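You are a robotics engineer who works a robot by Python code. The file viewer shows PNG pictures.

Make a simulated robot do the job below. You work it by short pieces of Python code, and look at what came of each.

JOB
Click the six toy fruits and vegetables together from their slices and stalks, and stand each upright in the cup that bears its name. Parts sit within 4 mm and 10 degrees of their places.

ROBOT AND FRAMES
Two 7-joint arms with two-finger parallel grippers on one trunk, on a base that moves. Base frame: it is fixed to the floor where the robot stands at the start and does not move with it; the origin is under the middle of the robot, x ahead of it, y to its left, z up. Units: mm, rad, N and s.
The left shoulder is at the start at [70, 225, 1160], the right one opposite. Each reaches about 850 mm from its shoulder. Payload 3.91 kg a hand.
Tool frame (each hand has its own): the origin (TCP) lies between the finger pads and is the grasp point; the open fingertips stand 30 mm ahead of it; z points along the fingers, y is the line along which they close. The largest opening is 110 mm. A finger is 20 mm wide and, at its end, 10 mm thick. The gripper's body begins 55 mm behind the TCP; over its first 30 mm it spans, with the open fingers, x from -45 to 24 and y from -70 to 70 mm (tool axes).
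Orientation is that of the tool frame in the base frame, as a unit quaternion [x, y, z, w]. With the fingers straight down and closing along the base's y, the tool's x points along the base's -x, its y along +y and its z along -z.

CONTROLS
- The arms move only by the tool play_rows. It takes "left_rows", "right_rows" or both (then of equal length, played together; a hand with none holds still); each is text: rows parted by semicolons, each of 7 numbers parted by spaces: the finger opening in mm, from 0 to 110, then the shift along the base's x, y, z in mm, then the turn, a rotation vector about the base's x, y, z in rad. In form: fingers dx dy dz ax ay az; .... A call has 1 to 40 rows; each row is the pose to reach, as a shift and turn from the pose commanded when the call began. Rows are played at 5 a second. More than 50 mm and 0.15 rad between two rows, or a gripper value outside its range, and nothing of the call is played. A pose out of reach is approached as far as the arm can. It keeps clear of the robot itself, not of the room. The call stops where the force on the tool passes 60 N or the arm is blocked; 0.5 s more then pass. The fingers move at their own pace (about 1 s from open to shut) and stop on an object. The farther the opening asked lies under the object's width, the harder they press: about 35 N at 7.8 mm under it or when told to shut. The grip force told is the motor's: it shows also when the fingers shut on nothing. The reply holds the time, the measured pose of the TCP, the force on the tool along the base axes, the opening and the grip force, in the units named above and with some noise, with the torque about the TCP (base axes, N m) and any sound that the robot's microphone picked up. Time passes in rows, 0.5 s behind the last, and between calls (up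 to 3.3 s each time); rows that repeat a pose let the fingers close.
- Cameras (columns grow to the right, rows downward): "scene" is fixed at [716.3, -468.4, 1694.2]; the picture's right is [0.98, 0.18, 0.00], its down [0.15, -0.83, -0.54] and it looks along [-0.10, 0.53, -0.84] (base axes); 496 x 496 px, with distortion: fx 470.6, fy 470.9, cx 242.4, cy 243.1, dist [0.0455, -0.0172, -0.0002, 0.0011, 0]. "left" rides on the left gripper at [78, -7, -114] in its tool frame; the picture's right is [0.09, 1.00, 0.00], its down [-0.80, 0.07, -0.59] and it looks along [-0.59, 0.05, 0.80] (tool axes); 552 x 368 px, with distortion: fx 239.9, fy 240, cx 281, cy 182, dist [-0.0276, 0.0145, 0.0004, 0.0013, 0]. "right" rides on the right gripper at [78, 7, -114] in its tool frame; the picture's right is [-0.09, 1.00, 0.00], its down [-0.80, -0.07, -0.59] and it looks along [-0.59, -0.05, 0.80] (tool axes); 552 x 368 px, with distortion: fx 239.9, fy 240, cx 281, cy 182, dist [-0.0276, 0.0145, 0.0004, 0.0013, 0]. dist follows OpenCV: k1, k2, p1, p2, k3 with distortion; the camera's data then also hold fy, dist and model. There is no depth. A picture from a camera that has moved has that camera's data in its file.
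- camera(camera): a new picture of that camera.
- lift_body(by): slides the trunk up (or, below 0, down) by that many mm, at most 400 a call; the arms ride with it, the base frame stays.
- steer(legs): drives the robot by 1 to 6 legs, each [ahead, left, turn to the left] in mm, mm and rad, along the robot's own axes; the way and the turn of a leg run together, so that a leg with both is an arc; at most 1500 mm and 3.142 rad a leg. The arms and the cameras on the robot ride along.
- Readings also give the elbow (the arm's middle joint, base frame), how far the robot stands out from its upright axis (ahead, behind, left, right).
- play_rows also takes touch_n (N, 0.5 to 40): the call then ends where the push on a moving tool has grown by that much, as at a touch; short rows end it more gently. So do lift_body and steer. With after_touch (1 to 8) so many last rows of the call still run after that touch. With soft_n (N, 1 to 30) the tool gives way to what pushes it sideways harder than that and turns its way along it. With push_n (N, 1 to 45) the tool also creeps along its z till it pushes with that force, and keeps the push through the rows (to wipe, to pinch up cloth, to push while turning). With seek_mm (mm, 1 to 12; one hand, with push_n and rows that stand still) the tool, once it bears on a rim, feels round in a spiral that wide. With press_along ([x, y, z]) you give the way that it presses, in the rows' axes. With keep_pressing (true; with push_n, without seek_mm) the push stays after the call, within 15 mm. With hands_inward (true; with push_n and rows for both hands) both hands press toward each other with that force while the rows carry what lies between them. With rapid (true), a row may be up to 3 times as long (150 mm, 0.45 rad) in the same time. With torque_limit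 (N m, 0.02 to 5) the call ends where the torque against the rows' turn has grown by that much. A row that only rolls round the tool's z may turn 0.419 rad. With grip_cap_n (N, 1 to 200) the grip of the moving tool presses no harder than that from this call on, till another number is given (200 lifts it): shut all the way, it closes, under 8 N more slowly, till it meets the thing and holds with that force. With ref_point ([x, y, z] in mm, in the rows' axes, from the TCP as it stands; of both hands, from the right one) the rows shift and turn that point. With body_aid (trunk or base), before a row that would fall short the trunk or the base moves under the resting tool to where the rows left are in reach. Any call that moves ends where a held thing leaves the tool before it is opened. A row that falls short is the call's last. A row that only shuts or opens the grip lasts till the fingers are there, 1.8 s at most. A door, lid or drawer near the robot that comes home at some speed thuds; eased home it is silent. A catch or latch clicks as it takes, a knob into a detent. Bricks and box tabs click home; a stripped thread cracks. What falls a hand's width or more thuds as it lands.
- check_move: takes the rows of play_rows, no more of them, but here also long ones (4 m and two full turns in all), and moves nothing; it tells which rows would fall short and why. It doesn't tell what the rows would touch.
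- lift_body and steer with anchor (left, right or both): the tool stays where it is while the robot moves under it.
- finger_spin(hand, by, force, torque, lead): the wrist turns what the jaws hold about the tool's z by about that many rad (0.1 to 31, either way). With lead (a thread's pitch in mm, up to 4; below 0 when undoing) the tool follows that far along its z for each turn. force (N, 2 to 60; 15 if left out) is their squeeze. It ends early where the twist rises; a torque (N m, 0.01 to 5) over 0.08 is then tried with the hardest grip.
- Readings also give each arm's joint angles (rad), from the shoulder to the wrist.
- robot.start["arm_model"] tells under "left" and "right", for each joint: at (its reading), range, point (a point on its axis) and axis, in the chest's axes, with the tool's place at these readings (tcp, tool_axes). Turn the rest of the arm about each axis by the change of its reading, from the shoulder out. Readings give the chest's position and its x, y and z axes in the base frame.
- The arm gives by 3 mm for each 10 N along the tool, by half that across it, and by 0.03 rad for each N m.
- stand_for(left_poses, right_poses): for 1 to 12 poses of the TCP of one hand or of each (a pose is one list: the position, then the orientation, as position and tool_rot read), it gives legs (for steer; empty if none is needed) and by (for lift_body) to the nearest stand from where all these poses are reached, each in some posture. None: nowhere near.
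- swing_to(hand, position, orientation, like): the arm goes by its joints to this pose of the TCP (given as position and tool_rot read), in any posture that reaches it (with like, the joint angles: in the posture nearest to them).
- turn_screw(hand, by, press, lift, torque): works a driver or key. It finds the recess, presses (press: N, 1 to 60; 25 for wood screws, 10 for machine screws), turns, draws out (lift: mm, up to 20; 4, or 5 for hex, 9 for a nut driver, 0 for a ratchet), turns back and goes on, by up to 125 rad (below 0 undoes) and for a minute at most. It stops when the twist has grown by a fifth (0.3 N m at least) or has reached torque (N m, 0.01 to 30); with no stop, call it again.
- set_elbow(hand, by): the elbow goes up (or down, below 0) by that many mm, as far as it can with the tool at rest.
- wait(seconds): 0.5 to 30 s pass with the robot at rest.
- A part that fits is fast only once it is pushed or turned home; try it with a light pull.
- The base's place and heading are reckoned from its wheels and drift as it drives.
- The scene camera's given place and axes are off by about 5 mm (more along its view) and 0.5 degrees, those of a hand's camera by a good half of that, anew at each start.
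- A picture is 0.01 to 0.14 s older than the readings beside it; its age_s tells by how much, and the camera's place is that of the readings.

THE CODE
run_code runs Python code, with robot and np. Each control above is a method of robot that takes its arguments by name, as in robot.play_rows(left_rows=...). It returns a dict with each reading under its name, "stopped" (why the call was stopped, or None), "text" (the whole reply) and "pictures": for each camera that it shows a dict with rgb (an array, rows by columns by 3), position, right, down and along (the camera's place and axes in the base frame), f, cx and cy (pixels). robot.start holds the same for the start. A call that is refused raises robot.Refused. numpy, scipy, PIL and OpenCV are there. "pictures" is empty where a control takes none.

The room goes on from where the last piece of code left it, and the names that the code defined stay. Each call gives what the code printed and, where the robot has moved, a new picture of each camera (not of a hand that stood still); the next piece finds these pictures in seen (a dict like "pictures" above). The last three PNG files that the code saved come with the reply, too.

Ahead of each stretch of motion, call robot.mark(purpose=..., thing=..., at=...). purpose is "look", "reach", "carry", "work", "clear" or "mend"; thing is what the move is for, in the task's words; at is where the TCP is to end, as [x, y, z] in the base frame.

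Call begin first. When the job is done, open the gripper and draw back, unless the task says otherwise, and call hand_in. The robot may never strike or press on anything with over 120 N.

Request:
begin()

```text
The code runs in /workdir/runs/start0.
time: 0.0
left_position: [450.6, 243.6, 1095.5]
left_tool_rot: [0.0, 1.0, 0.0, 0.0]
left_contact_force: [0.9, 0.2, 0.4]
left_torque: [-0.03, 0.0, 0.03]
left_opening: 110.2
left_grasp_force: 0.1
left_joint angles: [-0.405, 2.52, 0.663, 1.874, -1.269, 0.801, 2.52]
left_elbow: [182.0, 387.6, 1385.5]
right_position: [371.8, -47.1, 1155.2]
right_tool_rot: [0.0, 1.0, 0.0, 0.0]
right_contact_force: [-0.1, 0.4, 0.2]
right_torque: [0.01, -0.03, -0.02]
right_opening: 110.1
right_grasp_force: 0.0
right_joint angles: [2.948, 0.246, -2.257, 1.958, -0.785, 1.127, -3.005]
right_elbow: [139.3, -286.7, 1443.8]
trunk travel left (down, up): [-655.0, 285.0]
robot x, y, heading: [-0.2, -4.6, -0.001]
stands out: [502.0, 265.0, 470.0, 352.0]
chest position: [4.3, 0.6, 1160.4]
chest axes: [[1.0, 0.0, -0.0032], [0.0, 1.0, -0.0008], [0.0032, 0.0008, 1.0]]
at 0 s; pictures: scene, right, left
```

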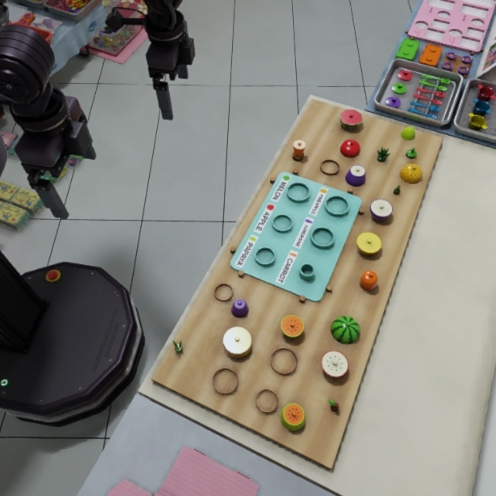

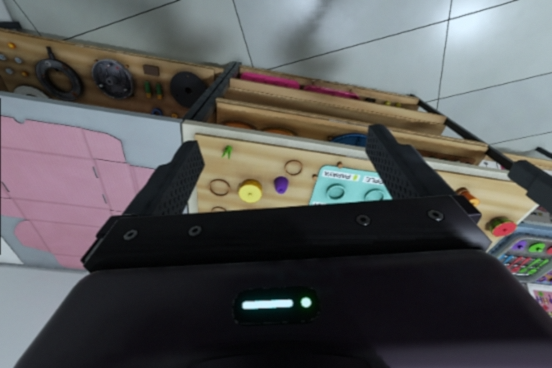

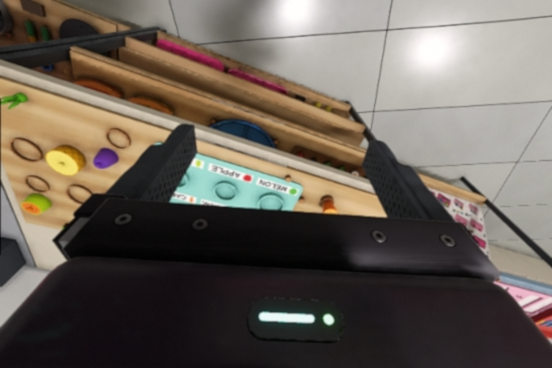

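```python
from PIL import Image
import cv2, os
print(os.getcwd())
S=robot.start
print(S.keys())
for k,v in S['pictures'].items():
    print(k,{a:(b if a!='rgb' else b.shape) for a,b in v.items()})
print(S['arm_model'])
im=S['pictures']['scene']['rgb']
def crop(im,x0,y0,x1,y1,s,name):
    c=cv2.resize(np.ascontiguousarray(im[y0:y1,x0:x1]),None,fx=s,fy=s,interpolation=cv2.INTER_CUBIC)
    Image.fromarray(c).save(name)
crop(im,250,85,450,285,5,'a.png')
crop(im,150,255,400,480,4,'b.png')
```

```text
/workdir/runs/start0
dict_keys(['stopped', 'text', 'time', 'left_position', 'left_tool_rot', 'left_contact_force', 'left_torque', 'left_opening', 'left_grasp_force', 'left_joint angles', 'left_elbow', 'right_position', 'right_tool_rot', 'right_contact_force', 'right_torque', 'right_opening', 'right_grasp_force', 'right_joint angles', 'right_elbow', 'trunk travel left (down, up)', 'robot x, y, heading', 'stands out', 'chest position', 'chest axes', 'pictures', 'arm_model'])
scene {'position': array([ 716.3, -468.4, 1694.2]), 'right': array([0.9843, 0.1768, 0.    ]), 'down': array([ 0.1491, -0.8302, -0.5372]), 'along': array([-0.095 ,  0.5288, -0.8434]), 'f': 470.6, 'cx': 242.4, 'cy': 243.1, 'fy': 470.9, 'dist': array([ 0.0455, -0.0172, -0.0002,  0.0011,  0.    ]), 'model': 'radial', 'age_s': 0.077, 'rgb': (496, 496, 3)}
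right {'position': array([ 295.3,  -40.8, 1270.3]), 'right': array([ 0.0897,  0.996 , -0.002 ]), 'down': array([ 0.8011, -0.071 ,  0.5944]), 'along': array([ 0.5918, -0.055 , -0.8042]), 'f': 239.9, 'cx': 281.0, 'cy': 182.0, 'fy': 240.0, 'dist': array([-0.0276,  0.0145,  0.0004,  0.0013,  0.    ]), 'model': 'radial', 'age_s': 0.041, 'rgb': (368, 552, 3)}
left {'position': array([ 373.3,  235.8, 1210.2]), 'right': array([-8.86e-02,  9.96e-01, -9.00e-04]), 'down': array([0.8023, 0.0719, 0.5926]), 'along': array([ 0.5903,  0.0518, -0.8056]), 'f': 239.9, 'cx': 281.0, 'cy': 182.0, 'fy': 240.0, 'dist': array([-0.0276,  0.0145,  0.0004,  0.0013,  0.    ]), 'model': 'radial', 'age_s': 0.052, 'rgb': (368, 552, 3)}
{'left': {'at': [-0.40439, 2.52095, 0.6641, 1.87483, -1.26903, 0.80128, 2.52078], 'range': [[-1.15192, 2.96706], [-0.40143, 2.56563], [-2.56563, 2.56563], [0.03491, 2.51327], [-1.46608, 1.46608], [-2.00713, 2.00713], [-3.00197, 3.00197]], 'point': [[66.3, 154.0, 0.5], [66.3, 224.0, 0.6], [94.9, 276.3, 68.0], [178.9, 388.3, 225.8], [398.3, 210.5, 182.3], [442.4, 241.8, 130.4], [442.6, 241.9, 75.4]], 'axis': [[0.0, -1.0, -0.0008], [0.9206, 0.0003, -0.3906], [-0.3177, -0.5809, -0.7494], [0.3885, 0.6412, -0.6618], [-0.5621, -0.4041, -0.7216], [-0.5817, 0.8134, -0.0024], [-0.0053, -0.0008, 1.0]], 'slides': [False, False, False, False, False, False, False], 'tcp': [443.4, 242.0, -59.6], 'tool_axes': [[-1.0, 0.0001, -0.0053], [0.0001, 1.0, 0.0008], [0.0053, 0.0008, -1.0]]}, 'right': {'at': [2.94734, 0.24627, -2.25723, 1.95896, -0.78487, 1.12731, -3.00528], 'range': [[-1.15192, 2.96706], [-0.40143, 2.56563], [-2.56563, 2.56563], [0.03491, 2.51327], [-1.46608, 1.46608], [-2.00713, 2.00713], [-3.00197, 3.00197]], 'point': [[66.3, -156.0, 0.3], [66.3, -226.0, 0.2], [82.9, -248.0, 85.9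], [134.7, -284.3, 287.1], [296.8, -58.9, 219.8], [364.1, -49.7, 188.1], [364.5, -49.7, 133.1]], 'axis': [[0.0, -1.0, -0.0008], [0.9818, 0.0002, -0.1898], [0.1841, -0.2445, 0.952], [-0.7302, 0.6144, 0.299], [0.4194, 0.0576, 0.906], [-0.1354, 0.9908, -0.0003], [0.0063, 0.0006, -1.0]], 'slides': [False, False, False, False, False, False, False], 'tcp': [365.3, -49.6, -1.9], 'tool_axes': [[-1.0, 0.0004, -0.0063], [0.0004, 1.0, 0.0006], [0.0063, 0.0006, -1.0]]}}
at 0 s; pictures: a.png, b.png
```

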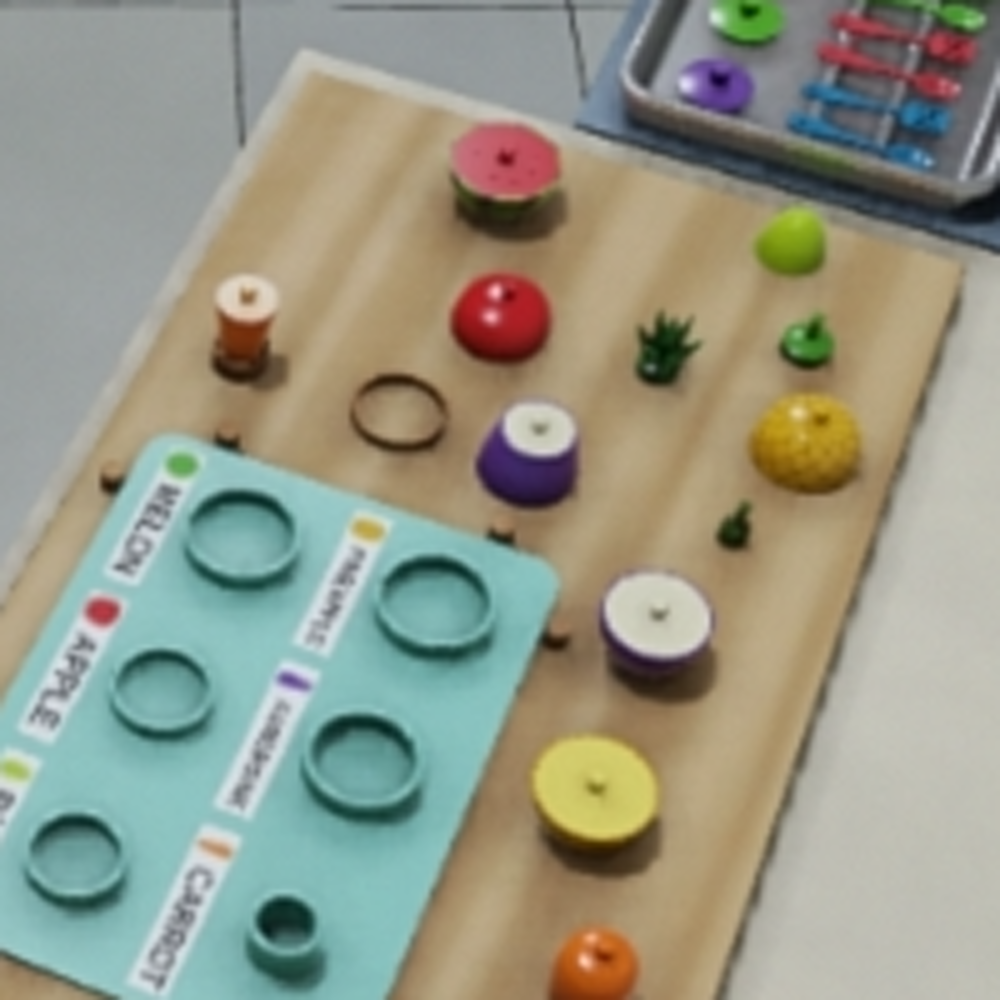

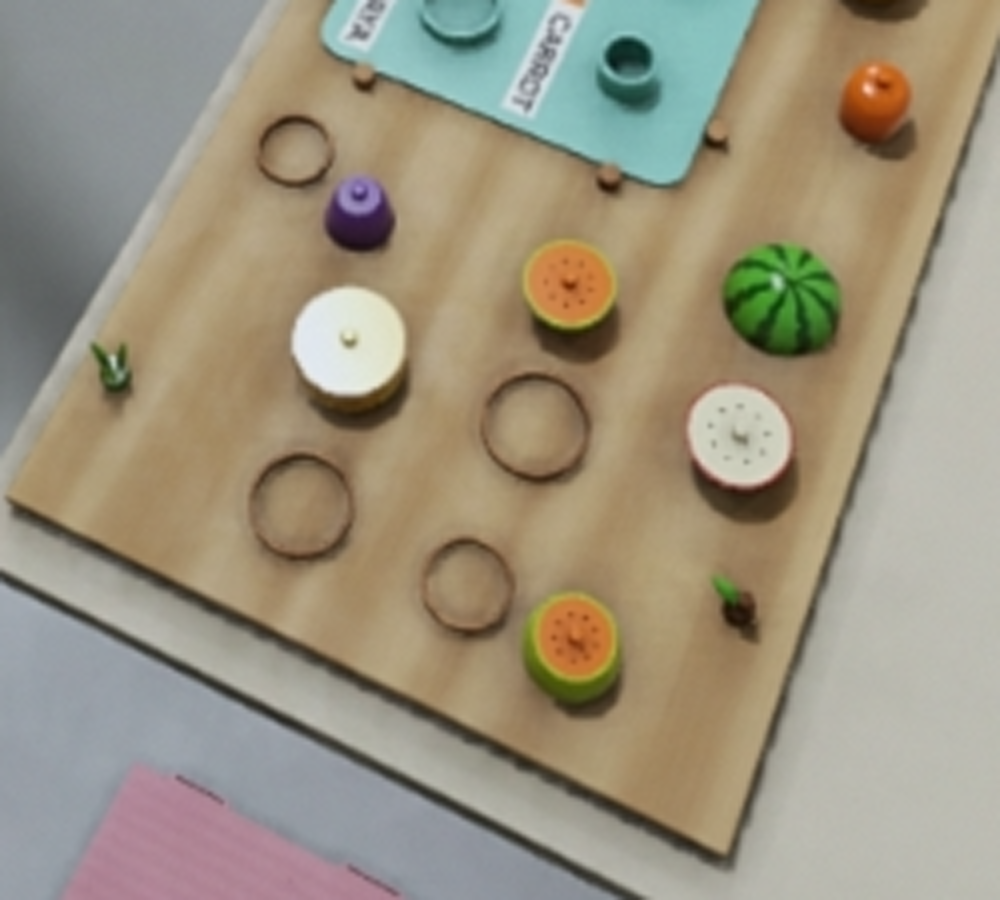

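```python
from scipy.spatial.transform import Rotation as R
from scipy.optimize import least_squares
def Kd(p):
    return np.array([[p['f'],0,p['cx']],[0,p['fy'],p['cy']],[0,0,1.]]),np.array(p['dist'],float)
def Rc(p):
    M=np.array([p['right'],p['down'],p['along']],float)
    u,s,vt=np.linalg.svd(M); return u@vt
def ray(p,uv):
    K,d=Kd(p)
    n=cv2.undistortPointsIter(np.array(uv,float).reshape(-1,1,2),K,d,None,None,(3,50,1e-10)).reshape(-1,2)
    v=np.c_[n,np.ones(len(n))]@Rc(p)
    v/=np.linalg.norm(v,axis=1)[:,None]
    return v[0] if np.ndim(uv)==1 else v
def proj(p,X):
    K,d=Kd(p)
    Xc=(np.array(X,float).reshape(-1,3)-p['position'])@Rc(p).T
    uv,_=cv2.projectPoints(Xc,np.zeros(3),np.zeros(3),K,d)
    uv=uv.reshape(-1,2)
    return uv[0] if np.ndim(X)==1 else uv
def onz(p,uv,z):
    v=ray(p,uv); t=(z-p['position'][2])/v[...,2]
    return p['position']+v*np.asarray(t)[...,None]
def tri(obs):
    A=np.zeros((3,3));b=np.zeros(3)
    for p,uv in obs:
        v=ray(p,uv);M=np.eye(3)-np.outer(v,v);A+=M;b+=M@p['position']
    X=np.linalg.solve(A,b)
    return X,[np.round(proj(p,X)-uv,1) for p,uv in obs]
def avg(cam,n=8):
    ps=[robot.camera(camera=cam)['pictures'][cam] for i in range(n)]
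    p=dict(ps[-1]); p['rgb']=np.clip(np.mean([q['rgb'].astype(float) for q in ps],0)+.5,0,255).astype(np.uint8)
    for k in ['position','right','down','along']: p[k]=np.mean([q[k] for q in ps],0)
    return p
def zoom(p,x0,y0,x1,y1,s,name,pts=None,grid=10,gamma=1.0):
    im=p['rgb'] if isinstance(p,dict) else p
    x0=max(0,int(x0));y0=max(0,int(y0));x1=int(x1);y1=int(y1)
    c=cv2.resize(np.ascontiguousarray(im[y0:y1,x0:x1]),None,fx=s,fy=s,interpolation=cv2.INTER_CUBIC)
    if gamma!=1: c=(255*(c/255.)**gamma).astype(np.uint8)
    if grid:
        for x in range((x0//grid+1)*grid,x1,grid):
            X=int((x-x0+.5)*s); cv2.line(c,(X,0),(X,8),(255,255,0),1); cv2.putText(c,str(x),(X-12,20),0,0.38,(255,255,0),1)
        for y in range((y0//grid+1)*grid,y1,grid):
            Y=int((y-y0+.5)*s); cv2.line(c,(0,Y),(8,Y),(255,255,0),1); cv2.putText(c,str(y),(10,Y+4),0,0.38,(255,255,0),1)
    if pts is not None:
        for q in np.reshape(pts,(-1,2)):
            cv2.circle(c,(int(round((q[0]-x0+.5)*s-.5)),int(round((q[1]-y0+.5)*s-.5))),1,(255,0,255),-1)
    if name: Image.fromarray(c).save(name)
    return c
P0={c:avg(c,10) for c in ['scene','left','right']}
zoom(P0['left'],0,80,380,230,4,'a.png',grid=20)
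zoom(P0['right'],180,110,552,260,4,'b.png',grid=20)
zoom(P0['scene'],205,150,385,320,6,'c.png')
```

```text
at 0 s; pictures: a.png, b.png, c.png
```

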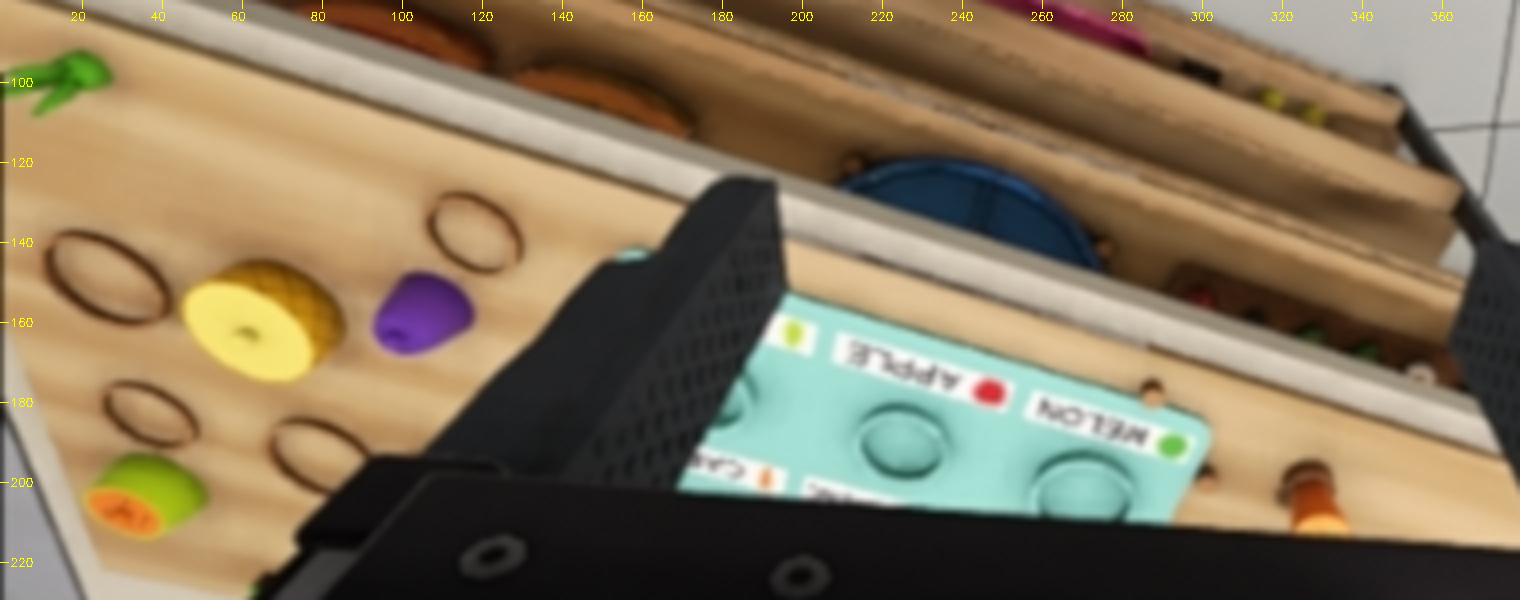

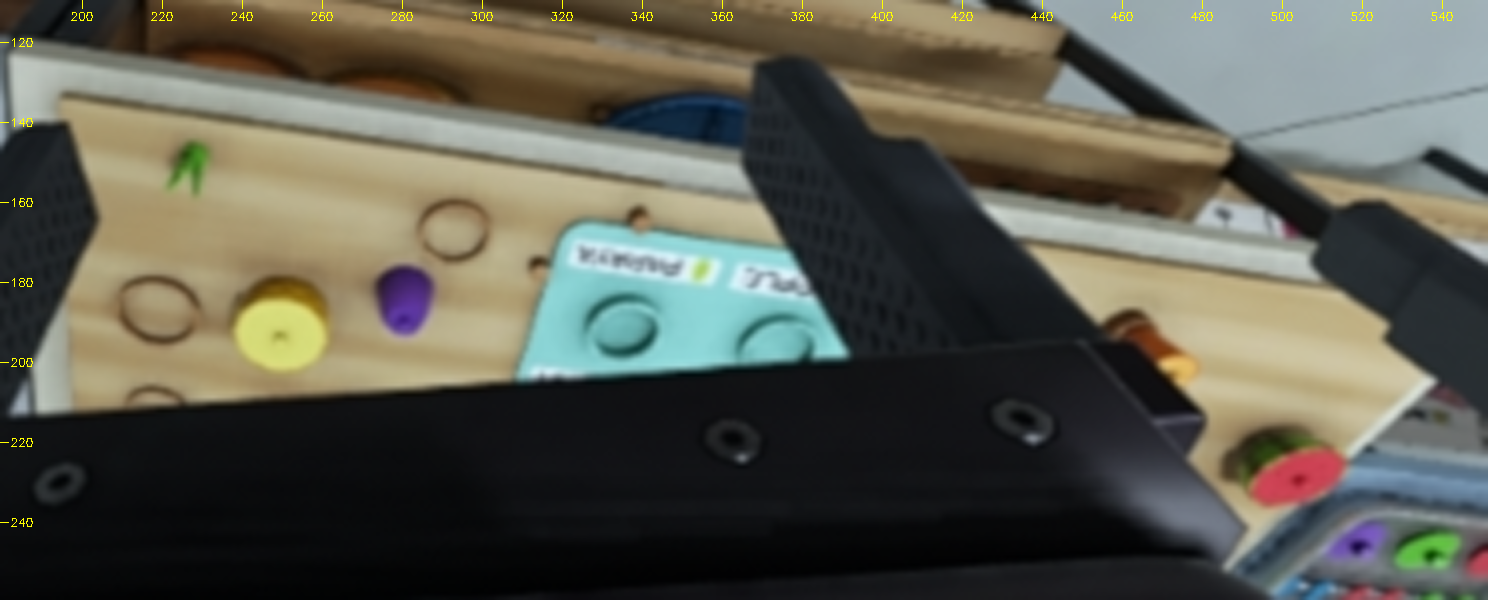

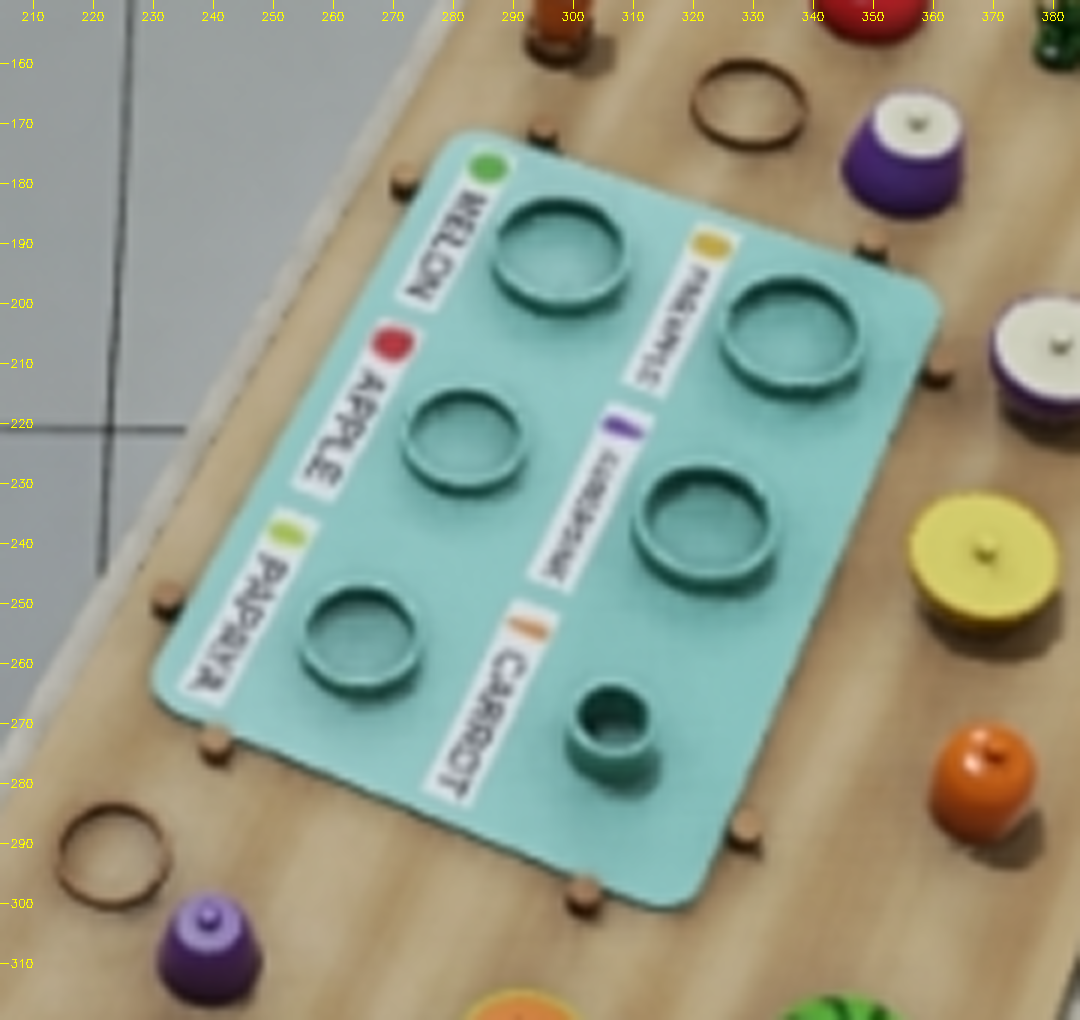

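```python
sc,L0,R0=P0['scene'],P0['left'],P0['right']
def zp(X,Y,x0,y0,s): return np.array([(X+.5)/s+x0-.5,(Y+.5)/s+y0-.5])
zl=lambda X,Y:zp(X,Y,0,80,4); zr=lambda X,Y:zp(X,Y,180,110,4); zs=lambda X,Y:zp(X,Y,205,150,6); zb=lambda X,Y:zp(X,Y,150,255,4); za=lambda X,Y:zp(X,Y,250,85,5)
T={'ring1':[(sc,zs(113,856)),(L0,zl(475,232)),(R0,zr(454,230))],
'ring2':[(sc,zb(301,505)),(L0,zl(108,277)),(R0,zr(159,309))],
'ring3':[(sc,zb(468,586)),(L0,zl(151,414))],
'melon_icon':[(sc,zs(488,168)),(L0,zl(1172,446))],
'apple_icon':[(sc,zs(393,344)),(L0,zl(989,392))],
'pap_icon':[(sc,zs(287,534)),(L0,zl(793,334)),(R0,zr(701,270))],
'pine_mid':[(sc,zb(349,342)),(L0,zl(249,331)),(R0,zr(281,335))],
'melon_bot':[(sc,za(506,162)),(R0,zr(1298,477))],
'pap_mid':[(sc,zb(574,640)),(L0,zl(125,512))],
'aub_top':[(sc,zs(209,922)),(L0,zl(398,336)),(R0,zr(404,318))],
}
for k,o in T.items():
    X,e=tri(o);print(k,X.round(1),e)
zoom(sc,280,100,440,260,7,'a.png')
zoom(sc,260,255,400,440,6,'b.png')
zoom(sc,160,275,270,405,8,'c.png')
```

```text
ring1 [595.1 -42.6 810.6] [array([-2.1,  0.3]), array([2.4, 1.8]), array([-0.7,  0.4])]
ring2 [ 634.1 -223.1  812.6] [array([-2.6,  0.5]), array([3.1, 2.1]), array([-0.5,  0.2])]
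ring3 [ 716.9 -246.3  813.2] [array([-2.3,  0.9]), array([1.8, 1.7])]
melon_icon [687.4 288.5 812.1] [array([-0.2,  0.2]), array([0.2, 0.3])]
apple_icon [661.7 192.4 812.7] [array([-0.6,  0.5]), array([0.5, 0.8])]
pap_icon [634.3  98.8 813.4] [array([-1.3,  0.1]), array([1.6, 0.7]), array([-1. ,  0.6])]
pine_mid [ 643.9 -148.5  833.6] [array([-2.1,  0.2]), array([2.8, 1.7]), array([-0.8,  0.2])]
melon_bot [828.3 511.2 828.6] [array([ 0.1, -0.8]), array([-1. , -0.3])]
pap_mid [ 766.2 -266.2  836.3] [array([-2. ,  0.9]), array([1.5, 1.3])]
aub_top [635.3 -74.6 838.8] [array([-2.1,  0.5]), array([2.5, 1. ]), array([-0.6,  0.9])]
at 0 s; pictures: a.png, b.png, c.png
```

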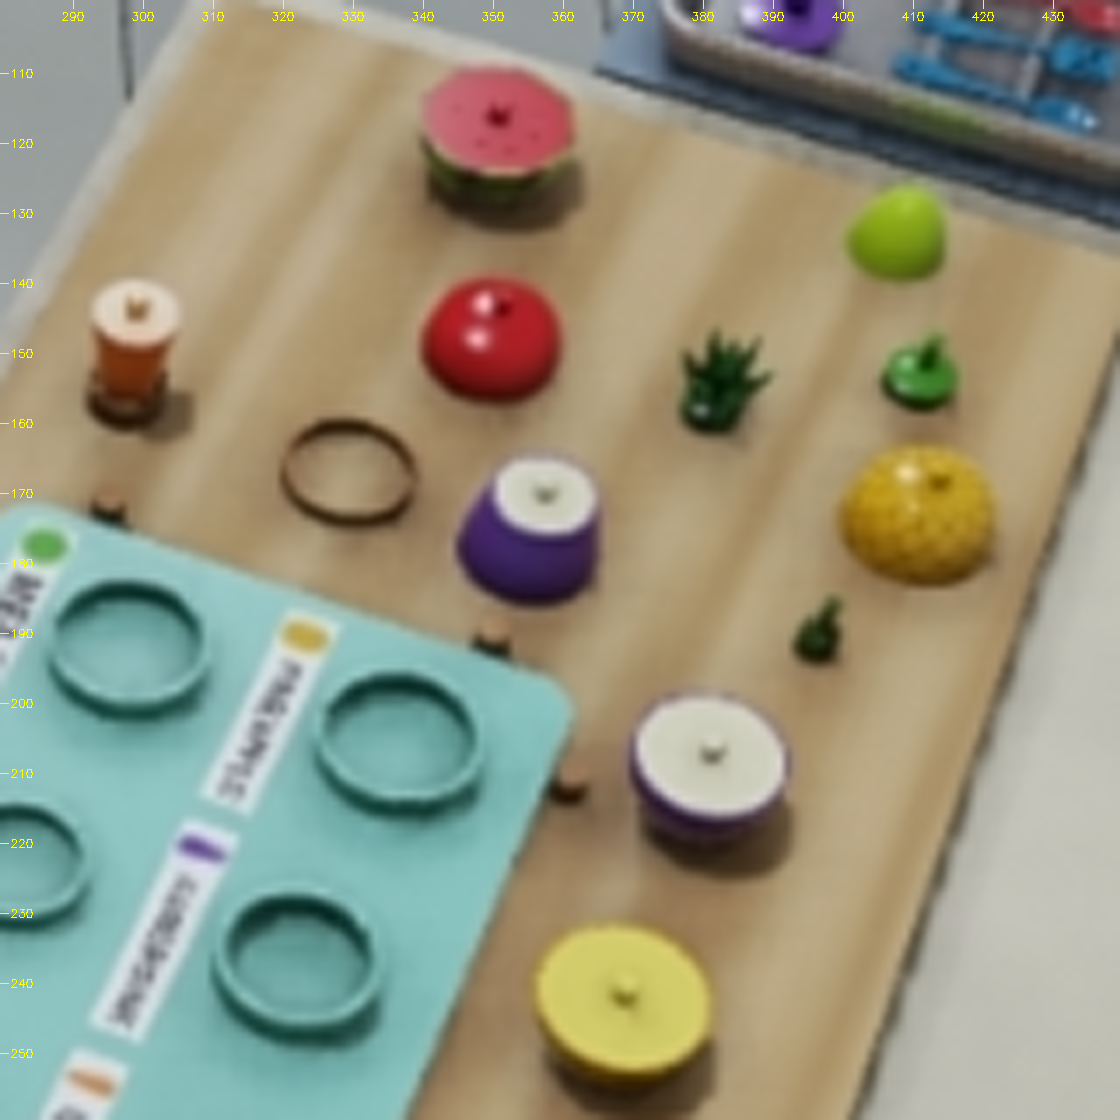

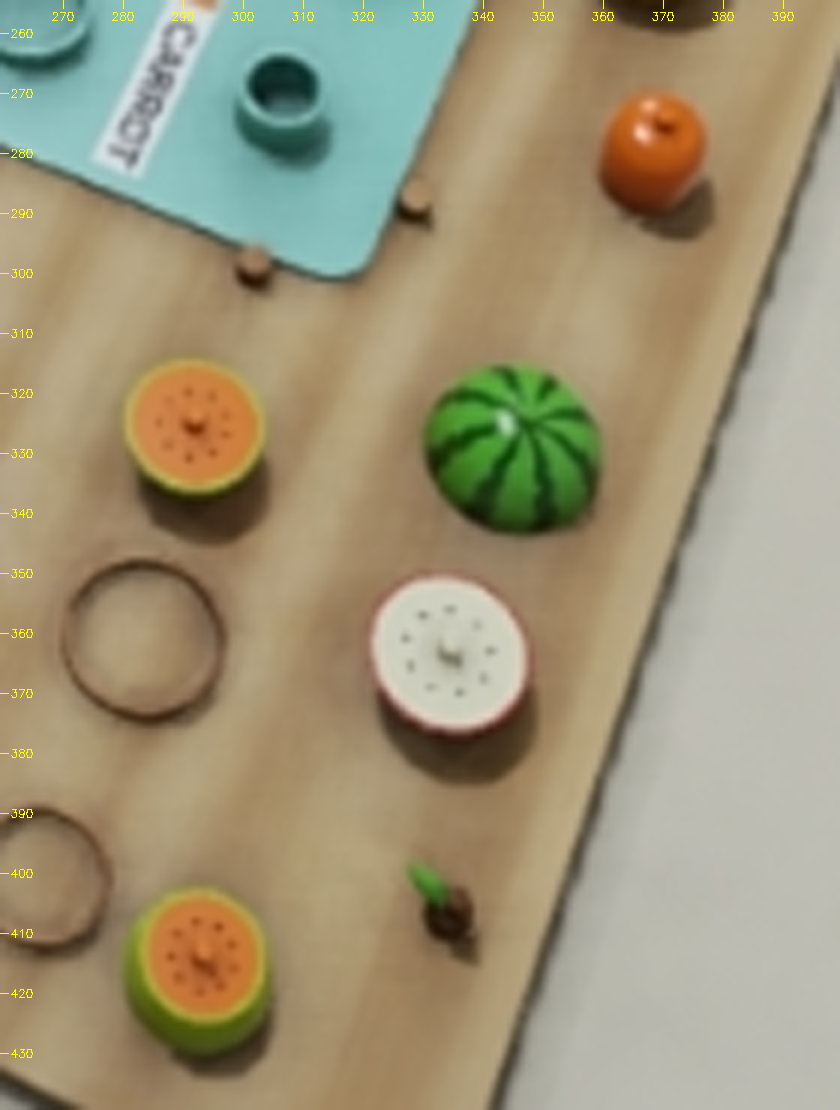

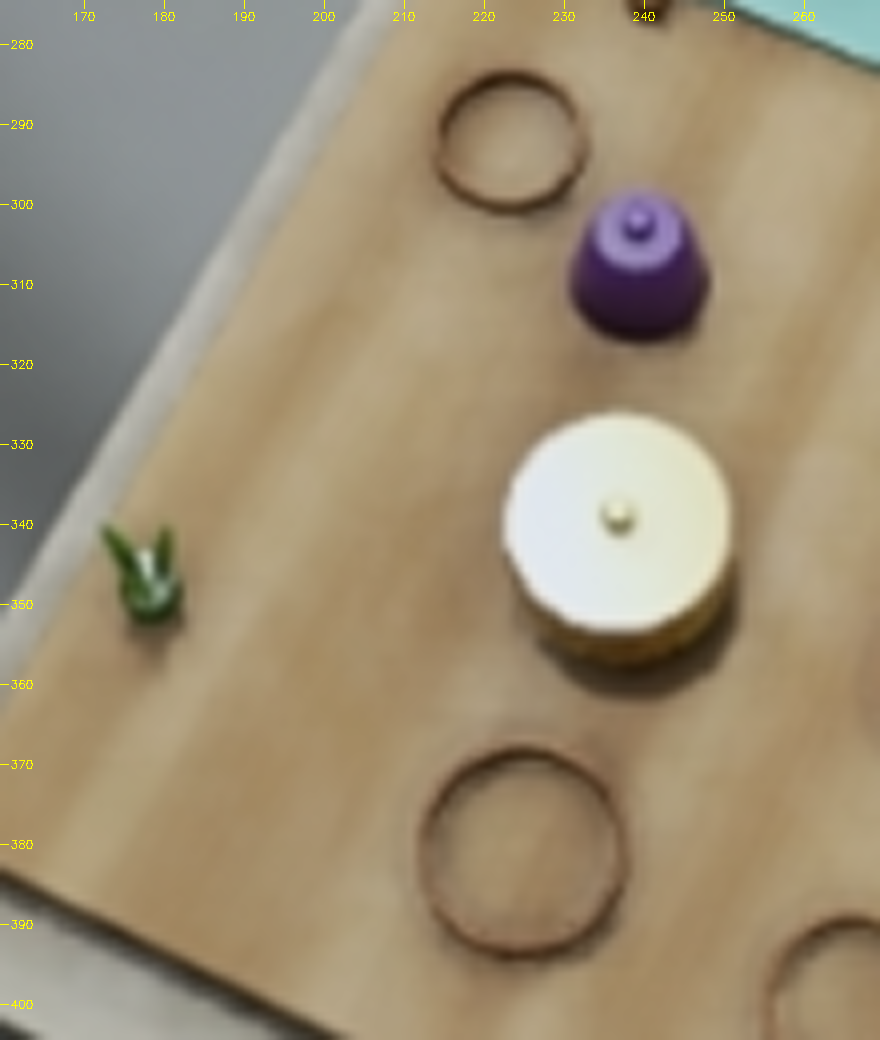

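```python
za=lambda X,Y:zp(X,Y,280,100,7); zb=lambda X,Y:zp(X,Y,260,255,6); zc=lambda X,Y:zp(X,Y,160,275,8)
# name: (pixel of reference circle centre, assumed z, width in px of that circle)
raw={'melon_bot':(za(499,119),836,152/7),'apple_top':(za(492,347),810,138/7),'pap_top':(za(897,243),810,98/7),'carrot_bot':(za(136,312),845,85/7),
'pine_crown':(za(712,405),812,62/7),'aub_stalk':(za(920,380),812,75/7),'pine_top':(za(917,520),810,155/7),'melon_stalk':(za(817,645),812,45/7),
'aub_mid':(za(529,545),810,141/7),'aub_bot':(za(711,756),836,160/7),'pine_bot':(za(624,999),836,175/7),'carrot_top':(zb(651,165),810,105/6),
'melon_top':(zb(513,452),810,177/6),'apple_bot':(zb(449,656),836,158/6),'apple_stalk':(zb(448,917),812,50/6),'pap_bot':(zb(194,428),836,143/6),'pap_mid':(zb(198,985),810,147/6),
'aub_top':(zc(640,278),810,138/8),'pine_mid':(zc(618,521),836,229/8),'carrot_stalk':(zc(151,597),812,62/8),
'cup_melon':(zs(560,252),820,138/6),'cup_apple':(zs(465,437),820,128/6),'cup_pap':(zs(361,637),820,124/6),'cup_pine':(zs(792,333),820,146/6),'cup_aub':(zs(704,520),822,145/6),'cup_carrot':(zs(612,718),832,90/6),
'c1':(zp(305,68,250,85,5),808,1),'c2':(zp(962,262,250,85,5),808,1),'c3':(zp(727,855,150,255,4),808,1),'c4':(zp(8,497,150,255,4),808,1)}
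PP={}
for k,(uv,z,w) in raw.items():
    X=onz(sc,uv,z);PP[k]=X
    d=(X-sc['position'])@sc['along']
    print(k,X.round(0),'dia',round(w*d/470.6,1))
print(np.degrees(np.arctan2(*(PP['c2']-PP['c1'])[[1,0]])),np.degrees(np.arctan2(*(PP['c3']-PP['c4'])[[1,0]])),np.degrees(np.arctan2(*(PP['c1']-PP['c4'])[[1,0]]))-90)
xs=np.arange(100,1150,1.);ys=np.arange(700,-450,-1.)
G=np.array([[x,y,808.] for y in ys for x in xs]);uv=proj(sc,G).reshape(len(ys),len(xs),2).astype(np.float32)
top=cv2.remap(sc['rgb'],uv[...,0],uv[...,1],cv2.INTER_CUBIC)
for x in range(100,1150,100): cv2.putText(top,str(x),(x-100,12),0,.4,(255,0,0),1)
for y in range(-400,700,100): cv2.putText(top,str(y),(0,700-y),0,.4,(255,0,0),1)
Image.fromarray(top).save('a.png')
```

```text
melon_bot [827. 501. 836.] dia 56.6
apple_top [835. 412. 810.] dia 50.3
pap_top [978. 490. 810.] dia 36.5
carrot_bot [707. 373. 845.] dia 30.0
pine_crown [913. 395. 812.] dia 22.2
aub_stalk [986. 420. 812.] dia 27.1
pine_top [985. 355. 810.] dia 54.4
melon_stalk [951. 291. 812.] dia 15.3
aub_mid [853. 321. 810.] dia 49.2
aub_bot [911. 219. 836.] dia 51.9
pine_bot [887. 120. 836.] dia 54.1
carrot_top [895.  37. 810.] dia 37.0
melon_top [854. -79. 810.] dia 58.8
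apple_bot [ 834. -161.  836.] dia 49.0
apple_stalk [ 842. -232.  812.] dia 15.2
pap_bot [ 748. -101.  836.] dia 46.3
pap_mid [ 771. -265.  810.] dia 44.2
aub_top [639. -73. 810.] dia 35.3
pine_mid [ 648. -147.  836.] dia 54.7
carrot_stalk [ 538. -177.  812.] dia 15.1
cup_melon [721. 245. 820.] dia 54.4
cup_apple [696. 150. 820.] dia 48.3
cup_pap [671.  56. 820.] dia 44.8
cup_pine [814. 221. 820.] dia 56.5
cup_aub [788. 127. 822.] dia 53.6
cup_carrot [763.  32. 832.] dia 31.5
c1 [718. 586. 808.] dia 2.8
c2 [1065.  497.  808.] dia 2.6
c3 [ 845. -332.  808.] dia 1.7
c4 [ 502. -241.  808.] dia 1.9
-14.515109629150373 -14.943191651425812 -14.62615597163304
at 0 s; pictures: a.png
```

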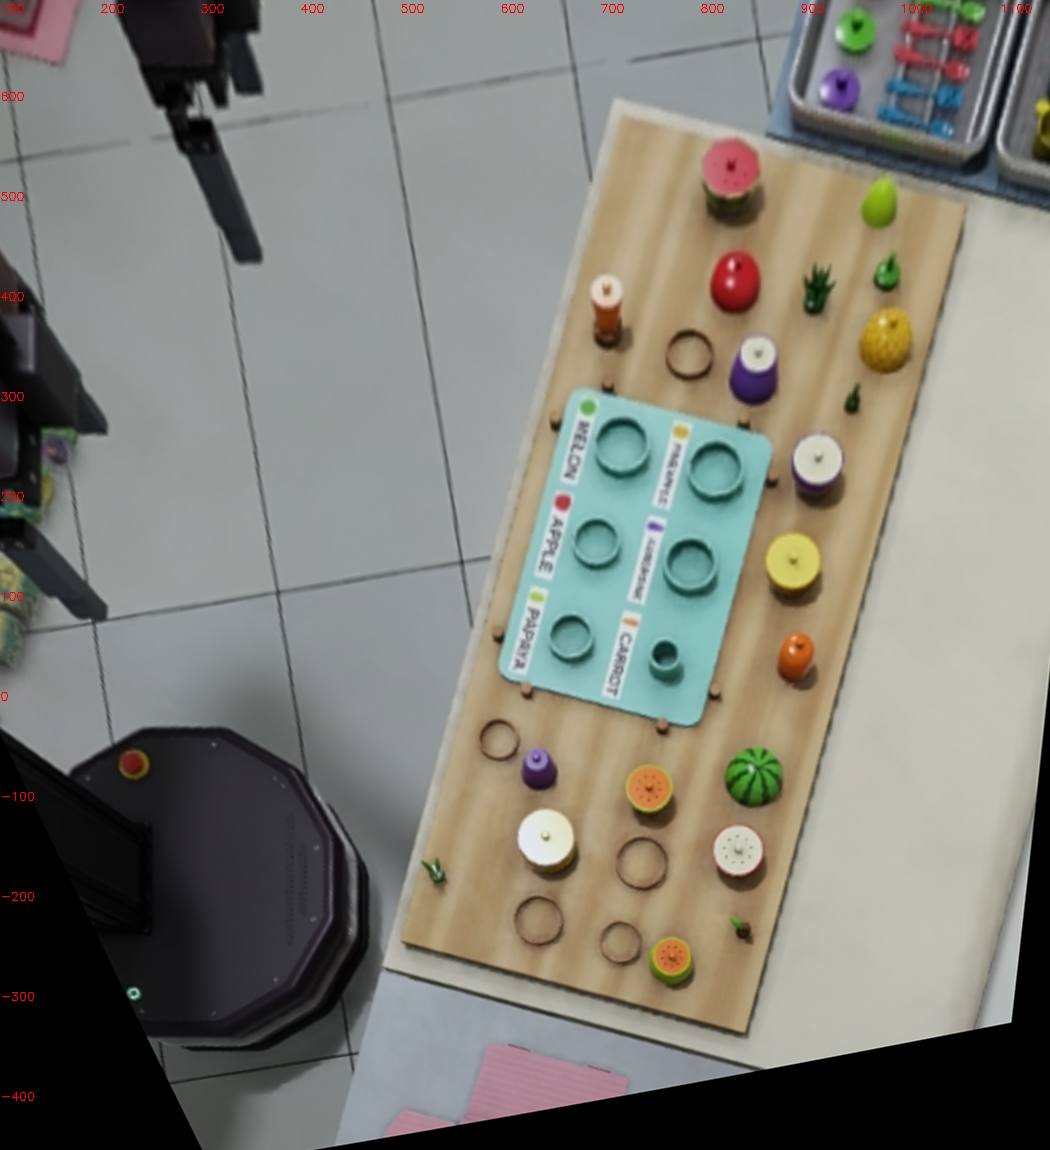

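```python
th=np.radians(-14.7);nv=np.array([np.cos(th),np.sin(th),0]);tv=np.array([-np.sin(th),np.cos(th),0]);ez=np.array([0,0,1.])
def W(n,t,z): return nv*n+tv*t+ez*z
def NT(X): X=np.asarray(X);return np.array([X@nv,X@tv,X[...,2]]).T
for k,X in PP.items(): print(k,NT(X).round(0))
pts=[W(530,t,z) for t in np.arange(-130,780,10) for z in (0,200,400,600,795)]
zoom(L0,0,0,552,250,2.6,'a.png',pts=proj(L0,pts),grid=20,gamma=.7)
zoom(R0,0,0,552,250,2.6,'b.png',pts=proj(R0,pts),grid=20,gamma=.7)
```

```text
melon_bot [673. 695. 836.]
apple_top [703. 611. 810.]
pap_top [822. 722. 810.]
carrot_bot [589. 540. 845.]
pine_crown [783. 614. 812.]
aub_stalk [847. 656. 812.]
pine_top [862. 594. 810.]
melon_stalk [846. 523. 812.]
aub_mid [744. 527. 810.]
aub_bot [826. 443. 836.]
pine_bot [828. 341. 836.]
carrot_top [856. 263. 810.]
melon_top [846. 140. 810.]
apple_bot [848.  56. 836.]
apple_stalk [874. -11. 812.]
pap_bot [749.  92. 836.]
pap_mid [813. -61. 810.]
aub_top [637.  92. 810.]
pine_mid [664.  22. 836.]
carrot_stalk [565. -35. 812.]
cup_melon [636. 420. 820.]
cup_apple [636. 322. 820.]
cup_pap [635. 225. 820.]
cup_pine [731. 420. 820.]
cup_aub [730. 323. 822.]
cup_carrot [730. 225. 832.]
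c1 [545. 749. 808.]
c2 [904. 751. 808.]
c3 [ 902. -107.  808.]
c4 [ 547. -105.  808.]
at 0 s; pictures: a.png, b.png
```

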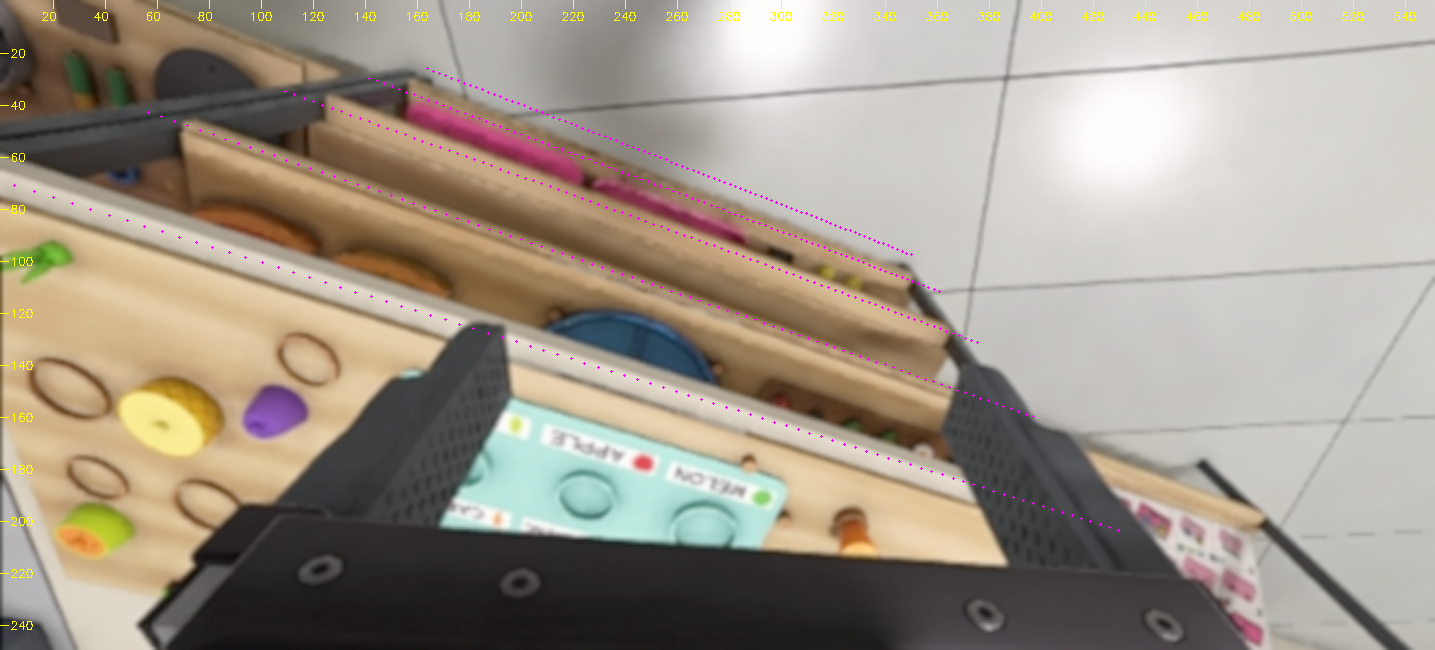

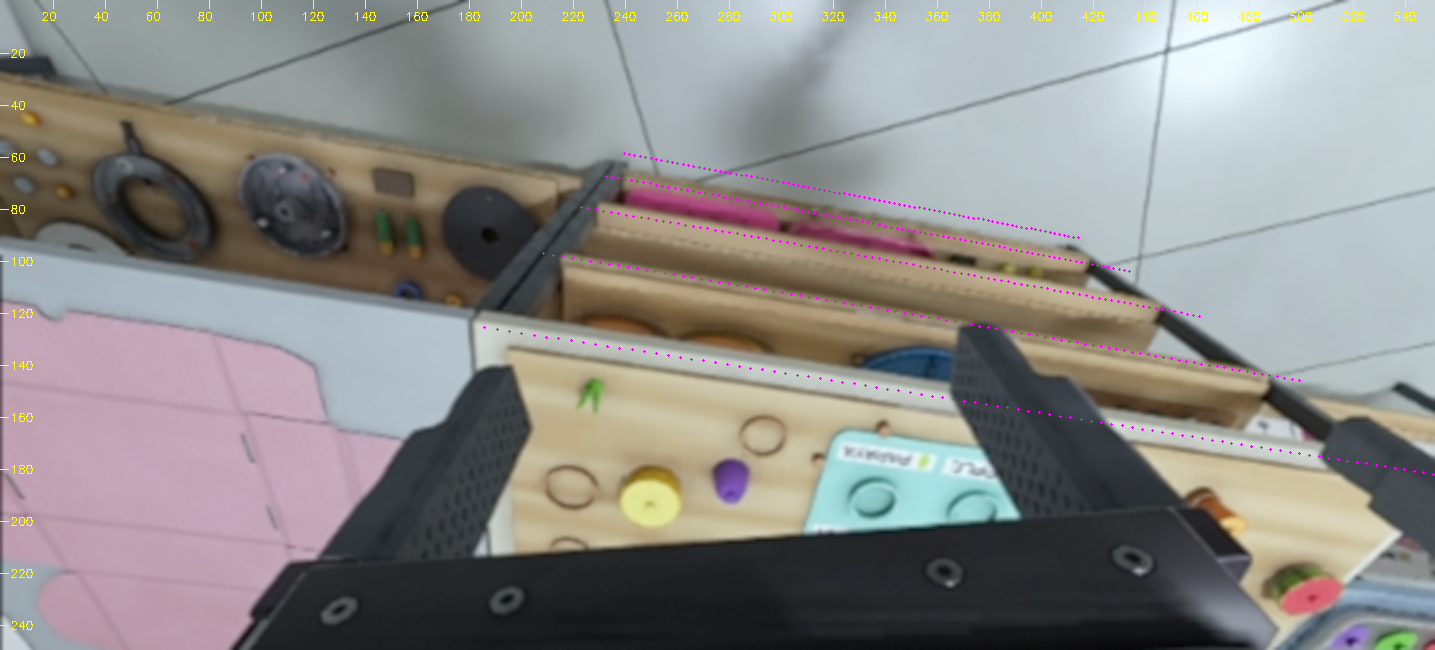

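```python
Rdown=R.from_quat([0,1,0,0])
def Rt(yaw): return R.from_rotvec([0,0,yaw])*Rdown
def pose(X,yaw=th): return list(map(float,X))+list(map(float,Rt(yaw).as_quat()))
Lp=[pose([*PP[k][:2],z]) for k,z in [('pap_top',840),('pine_top',840),('aub_stalk',840),('pine_top',930),('carrot_bot',850),('cup_carrot',860),('cup_apple',860),('cup_pap',940),('melon_bot',850)]]
Rp=[pose([*PP[k][:2],z]) for k,z in [('apple_stalk',840),('apple_stalk',930),('pap_mid',840),('carrot_top',840),('carrot_stalk',840),('cup_pine',880),('cup_melon',880),('cup_apple',860)]]
r=robot.stand_for(left_poses=Lp,right_poses=Rp);print(r['text'])
AM=S['arm_model']
for h in ['left','right']:
    p=np.array(AM[h]['point']);print(h,np.linalg.norm(p[3]-p[1]),np.linalg.norm(p[5]-p[3]),np.linalg.norm(np.array(AM[h]['tcp'])-p[5]))
pts=[[265*np.cos(a),-4.6+265*np.sin(a),z] for a in np.arange(0,6.28,.05) for z in (0,100,200)]
zoom(sc,0,230,200,460,4,'a.png',pts=proj(sc,pts),gamma=.6)
```

```text
legs: None
by: None
left 300.64645349646156 316.2209037998595 190.0027368223942
right 300.6477340676294 342.7280554608858 190.003815751158
at 0 s; pictures: scene, a.png
```

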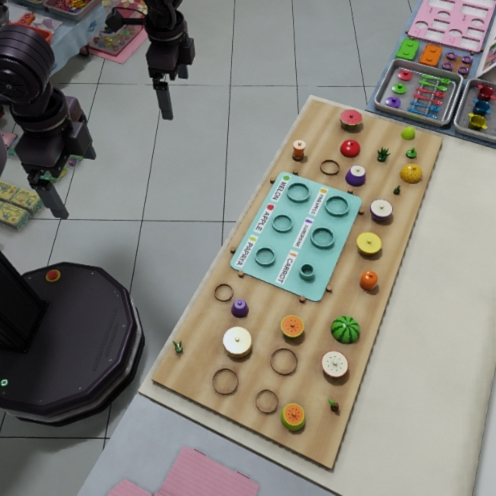

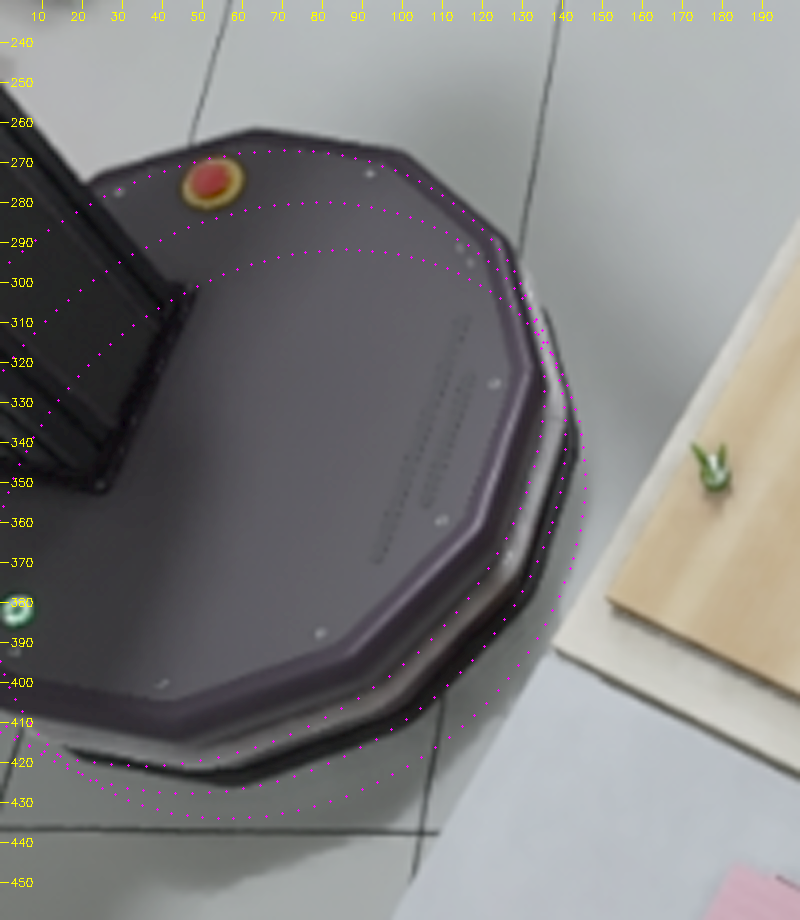

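```python
def fk(h,q,full=False):
    m=AM[h];Rm=np.eye(3);t=np.zeros(3);pts=[];axs=[]
    for i in range(7):
        a=np.array(m['axis'][i]);a=a/np.linalg.norm(a);p=np.array(m['point'][i])
        pts.append(Rm@p+t);axs.append(Rm@a)
        Ri=R.from_rotvec(a*(q[i]-m['at'][i])).as_matrix()
        t=Rm@(p-Ri@p)+t;Rm=Rm@Ri
    X=Rm@np.array(m['tcp'])+t;Rr=Rm@np.array(m['tool_axes']).T
    return (X,Rr,np.array(pts),np.array(axs)) if full else (X,Rr)
def ik(h,X,Rg,q0,it=80,margin=.03):
    q=np.array(q0,float);rg=np.array(AM[h]['range']);lo=rg[:,0]+margin;hi=rg[:,1]-margin;q=np.clip(q,lo,hi)
    for i in range(it):
        x,Rr,pts,axs=fk(h,q,True)
        e=np.r_[X-x,300*R.from_matrix(Rg@Rr.T).as_rotvec()]
        if np.linalg.norm(e)<.2:break
        J=np.vstack([np.cross(axs,x-pts).T,300*axs.T])
        w=np.ones(7)
        for _ in range(3):
            Jw=J*w;dq=w*(Jw.T@np.linalg.solve(Jw@Jw.T+100*np.eye(6),e))
            bad=((q<=lo+1e-6)&(dq<0))|((q>=hi-1e-6)&(dq>0))
            if not bad.any():break
            w[bad]=0
        dq*=min(1,.25/max(1e-9,np.abs(dq).max()))
        q=np.clip(q+dq,lo,hi)
    return q,np.linalg.norm(e)
for h in ['left','right']:
    x,Rr,pts,axs=fk(h,np.zeros(7),True);print(h,x.round(0),'\n',pts.round(0),'\n',axs.round(2),'\n',Rr.round(2))
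import time
t0=time.time()
for h,sg in [('left',1),('right',-1)]:
  for zc in [1160,1060]:
    print(h,zc)
    for lat in [-100,0,100,225,330,400]:
        best=None;q=AM[h]['at']
        for fw in range(400,760,10):
            q,e=ik(h,np.array([fw,sg*lat,840-zc]),Rdown.as_matrix(),q)
            if e<1:best=(fw,q.round(2))
        print(lat,best)
print(time.time()-t0)
```

```text
left [  69.  225. -849.] 
 [[  66.  154.    0.]
 [  66.  224.    1.]
 [  67.  224.  -89.]
 [  87.  224. -299.]
 [  68.  224. -584.]
 [  68.  225. -659.]
 [  68.  224. -714.]] 
 [[ 0. -1. -0.]
 [ 1. -0.  0.]
 [-0. -0.  1.]
 [-0. -1. -0.]
 [ 1. -0.  0.]
 [-0. -1. -0.]
 [-0. -0.  1.]] 
 [[-1.  0.  0.]
 [ 0.  1.  0.]
 [-0.  0. -1.]]
right [  69. -225. -850.] 
 [[  66. -156.    0.]
 [  66. -226.    0.]
 [  67. -226.  -90.]
 [  87. -226. -300.]
 [  68. -226. -585.]
 [  68. -225. -660.]
 [  69. -225. -715.]] 
 [[ 0. -1. -0.]
 [-1.  0. -0.]
 [ 0.  0. -1.]
 [-0. -1. -0.]
 [-1.  0. -0.]
 [-0. -1. -0.]
 [ 0.  0. -1.]] 
 [[-1. -0.  0.]
 [-0.  1.  0.]
 [-0.  0. -1.]]
left 1160
-100 None
0 None
100 None
225 (490, array([-1.12,  2.54,  0.72,  1.73, -0.94,  0.28,  2.63]))
330 (550, array([-1.12,  2.54,  0.53,  1.42, -0.85,  0.47,  2.36]))
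400 (560, array([-1.12,  2.52,  0.39,  1.28, -0.76,  0.59,  2.26]))
left 1060
-100 None
0 None
100 None
225 (540, array([-1.12,  2.54,  1.  ,  1.51, -1.3 ,  0.39,  2.42]))
330 (580, array([-1.08,  2.54,  0.76,  1.24, -1.21,  0.54,  2.14]))
400 (590, array([-1.09,  2.54,  0.62,  1.07, -1.17,  0.65,  1.97]))
right 1160
-100 (490, array([ 1.99, -0.37, -2.45,  1.24, -0.64,  0.66, -2.95]))
0 (480, array([ 2.11, -0.14, -2.53,  1.58, -0.53,  0.53, -2.97]))
100 None
225 None
330 None
400 None
right 1060
-100 (520, array([ 2.19, -0.37, -2.47,  1.2 , -0.57,  0.9 , -2.93]))
0 (510, array([ 2.32, -0.14, -2.54,  1.54, -0.49,  0.77, -2.97]))
100 None
225 None
330 None
400 None
42.84756541252136
at 0 s; pictures: none, as the robot has not moved
```

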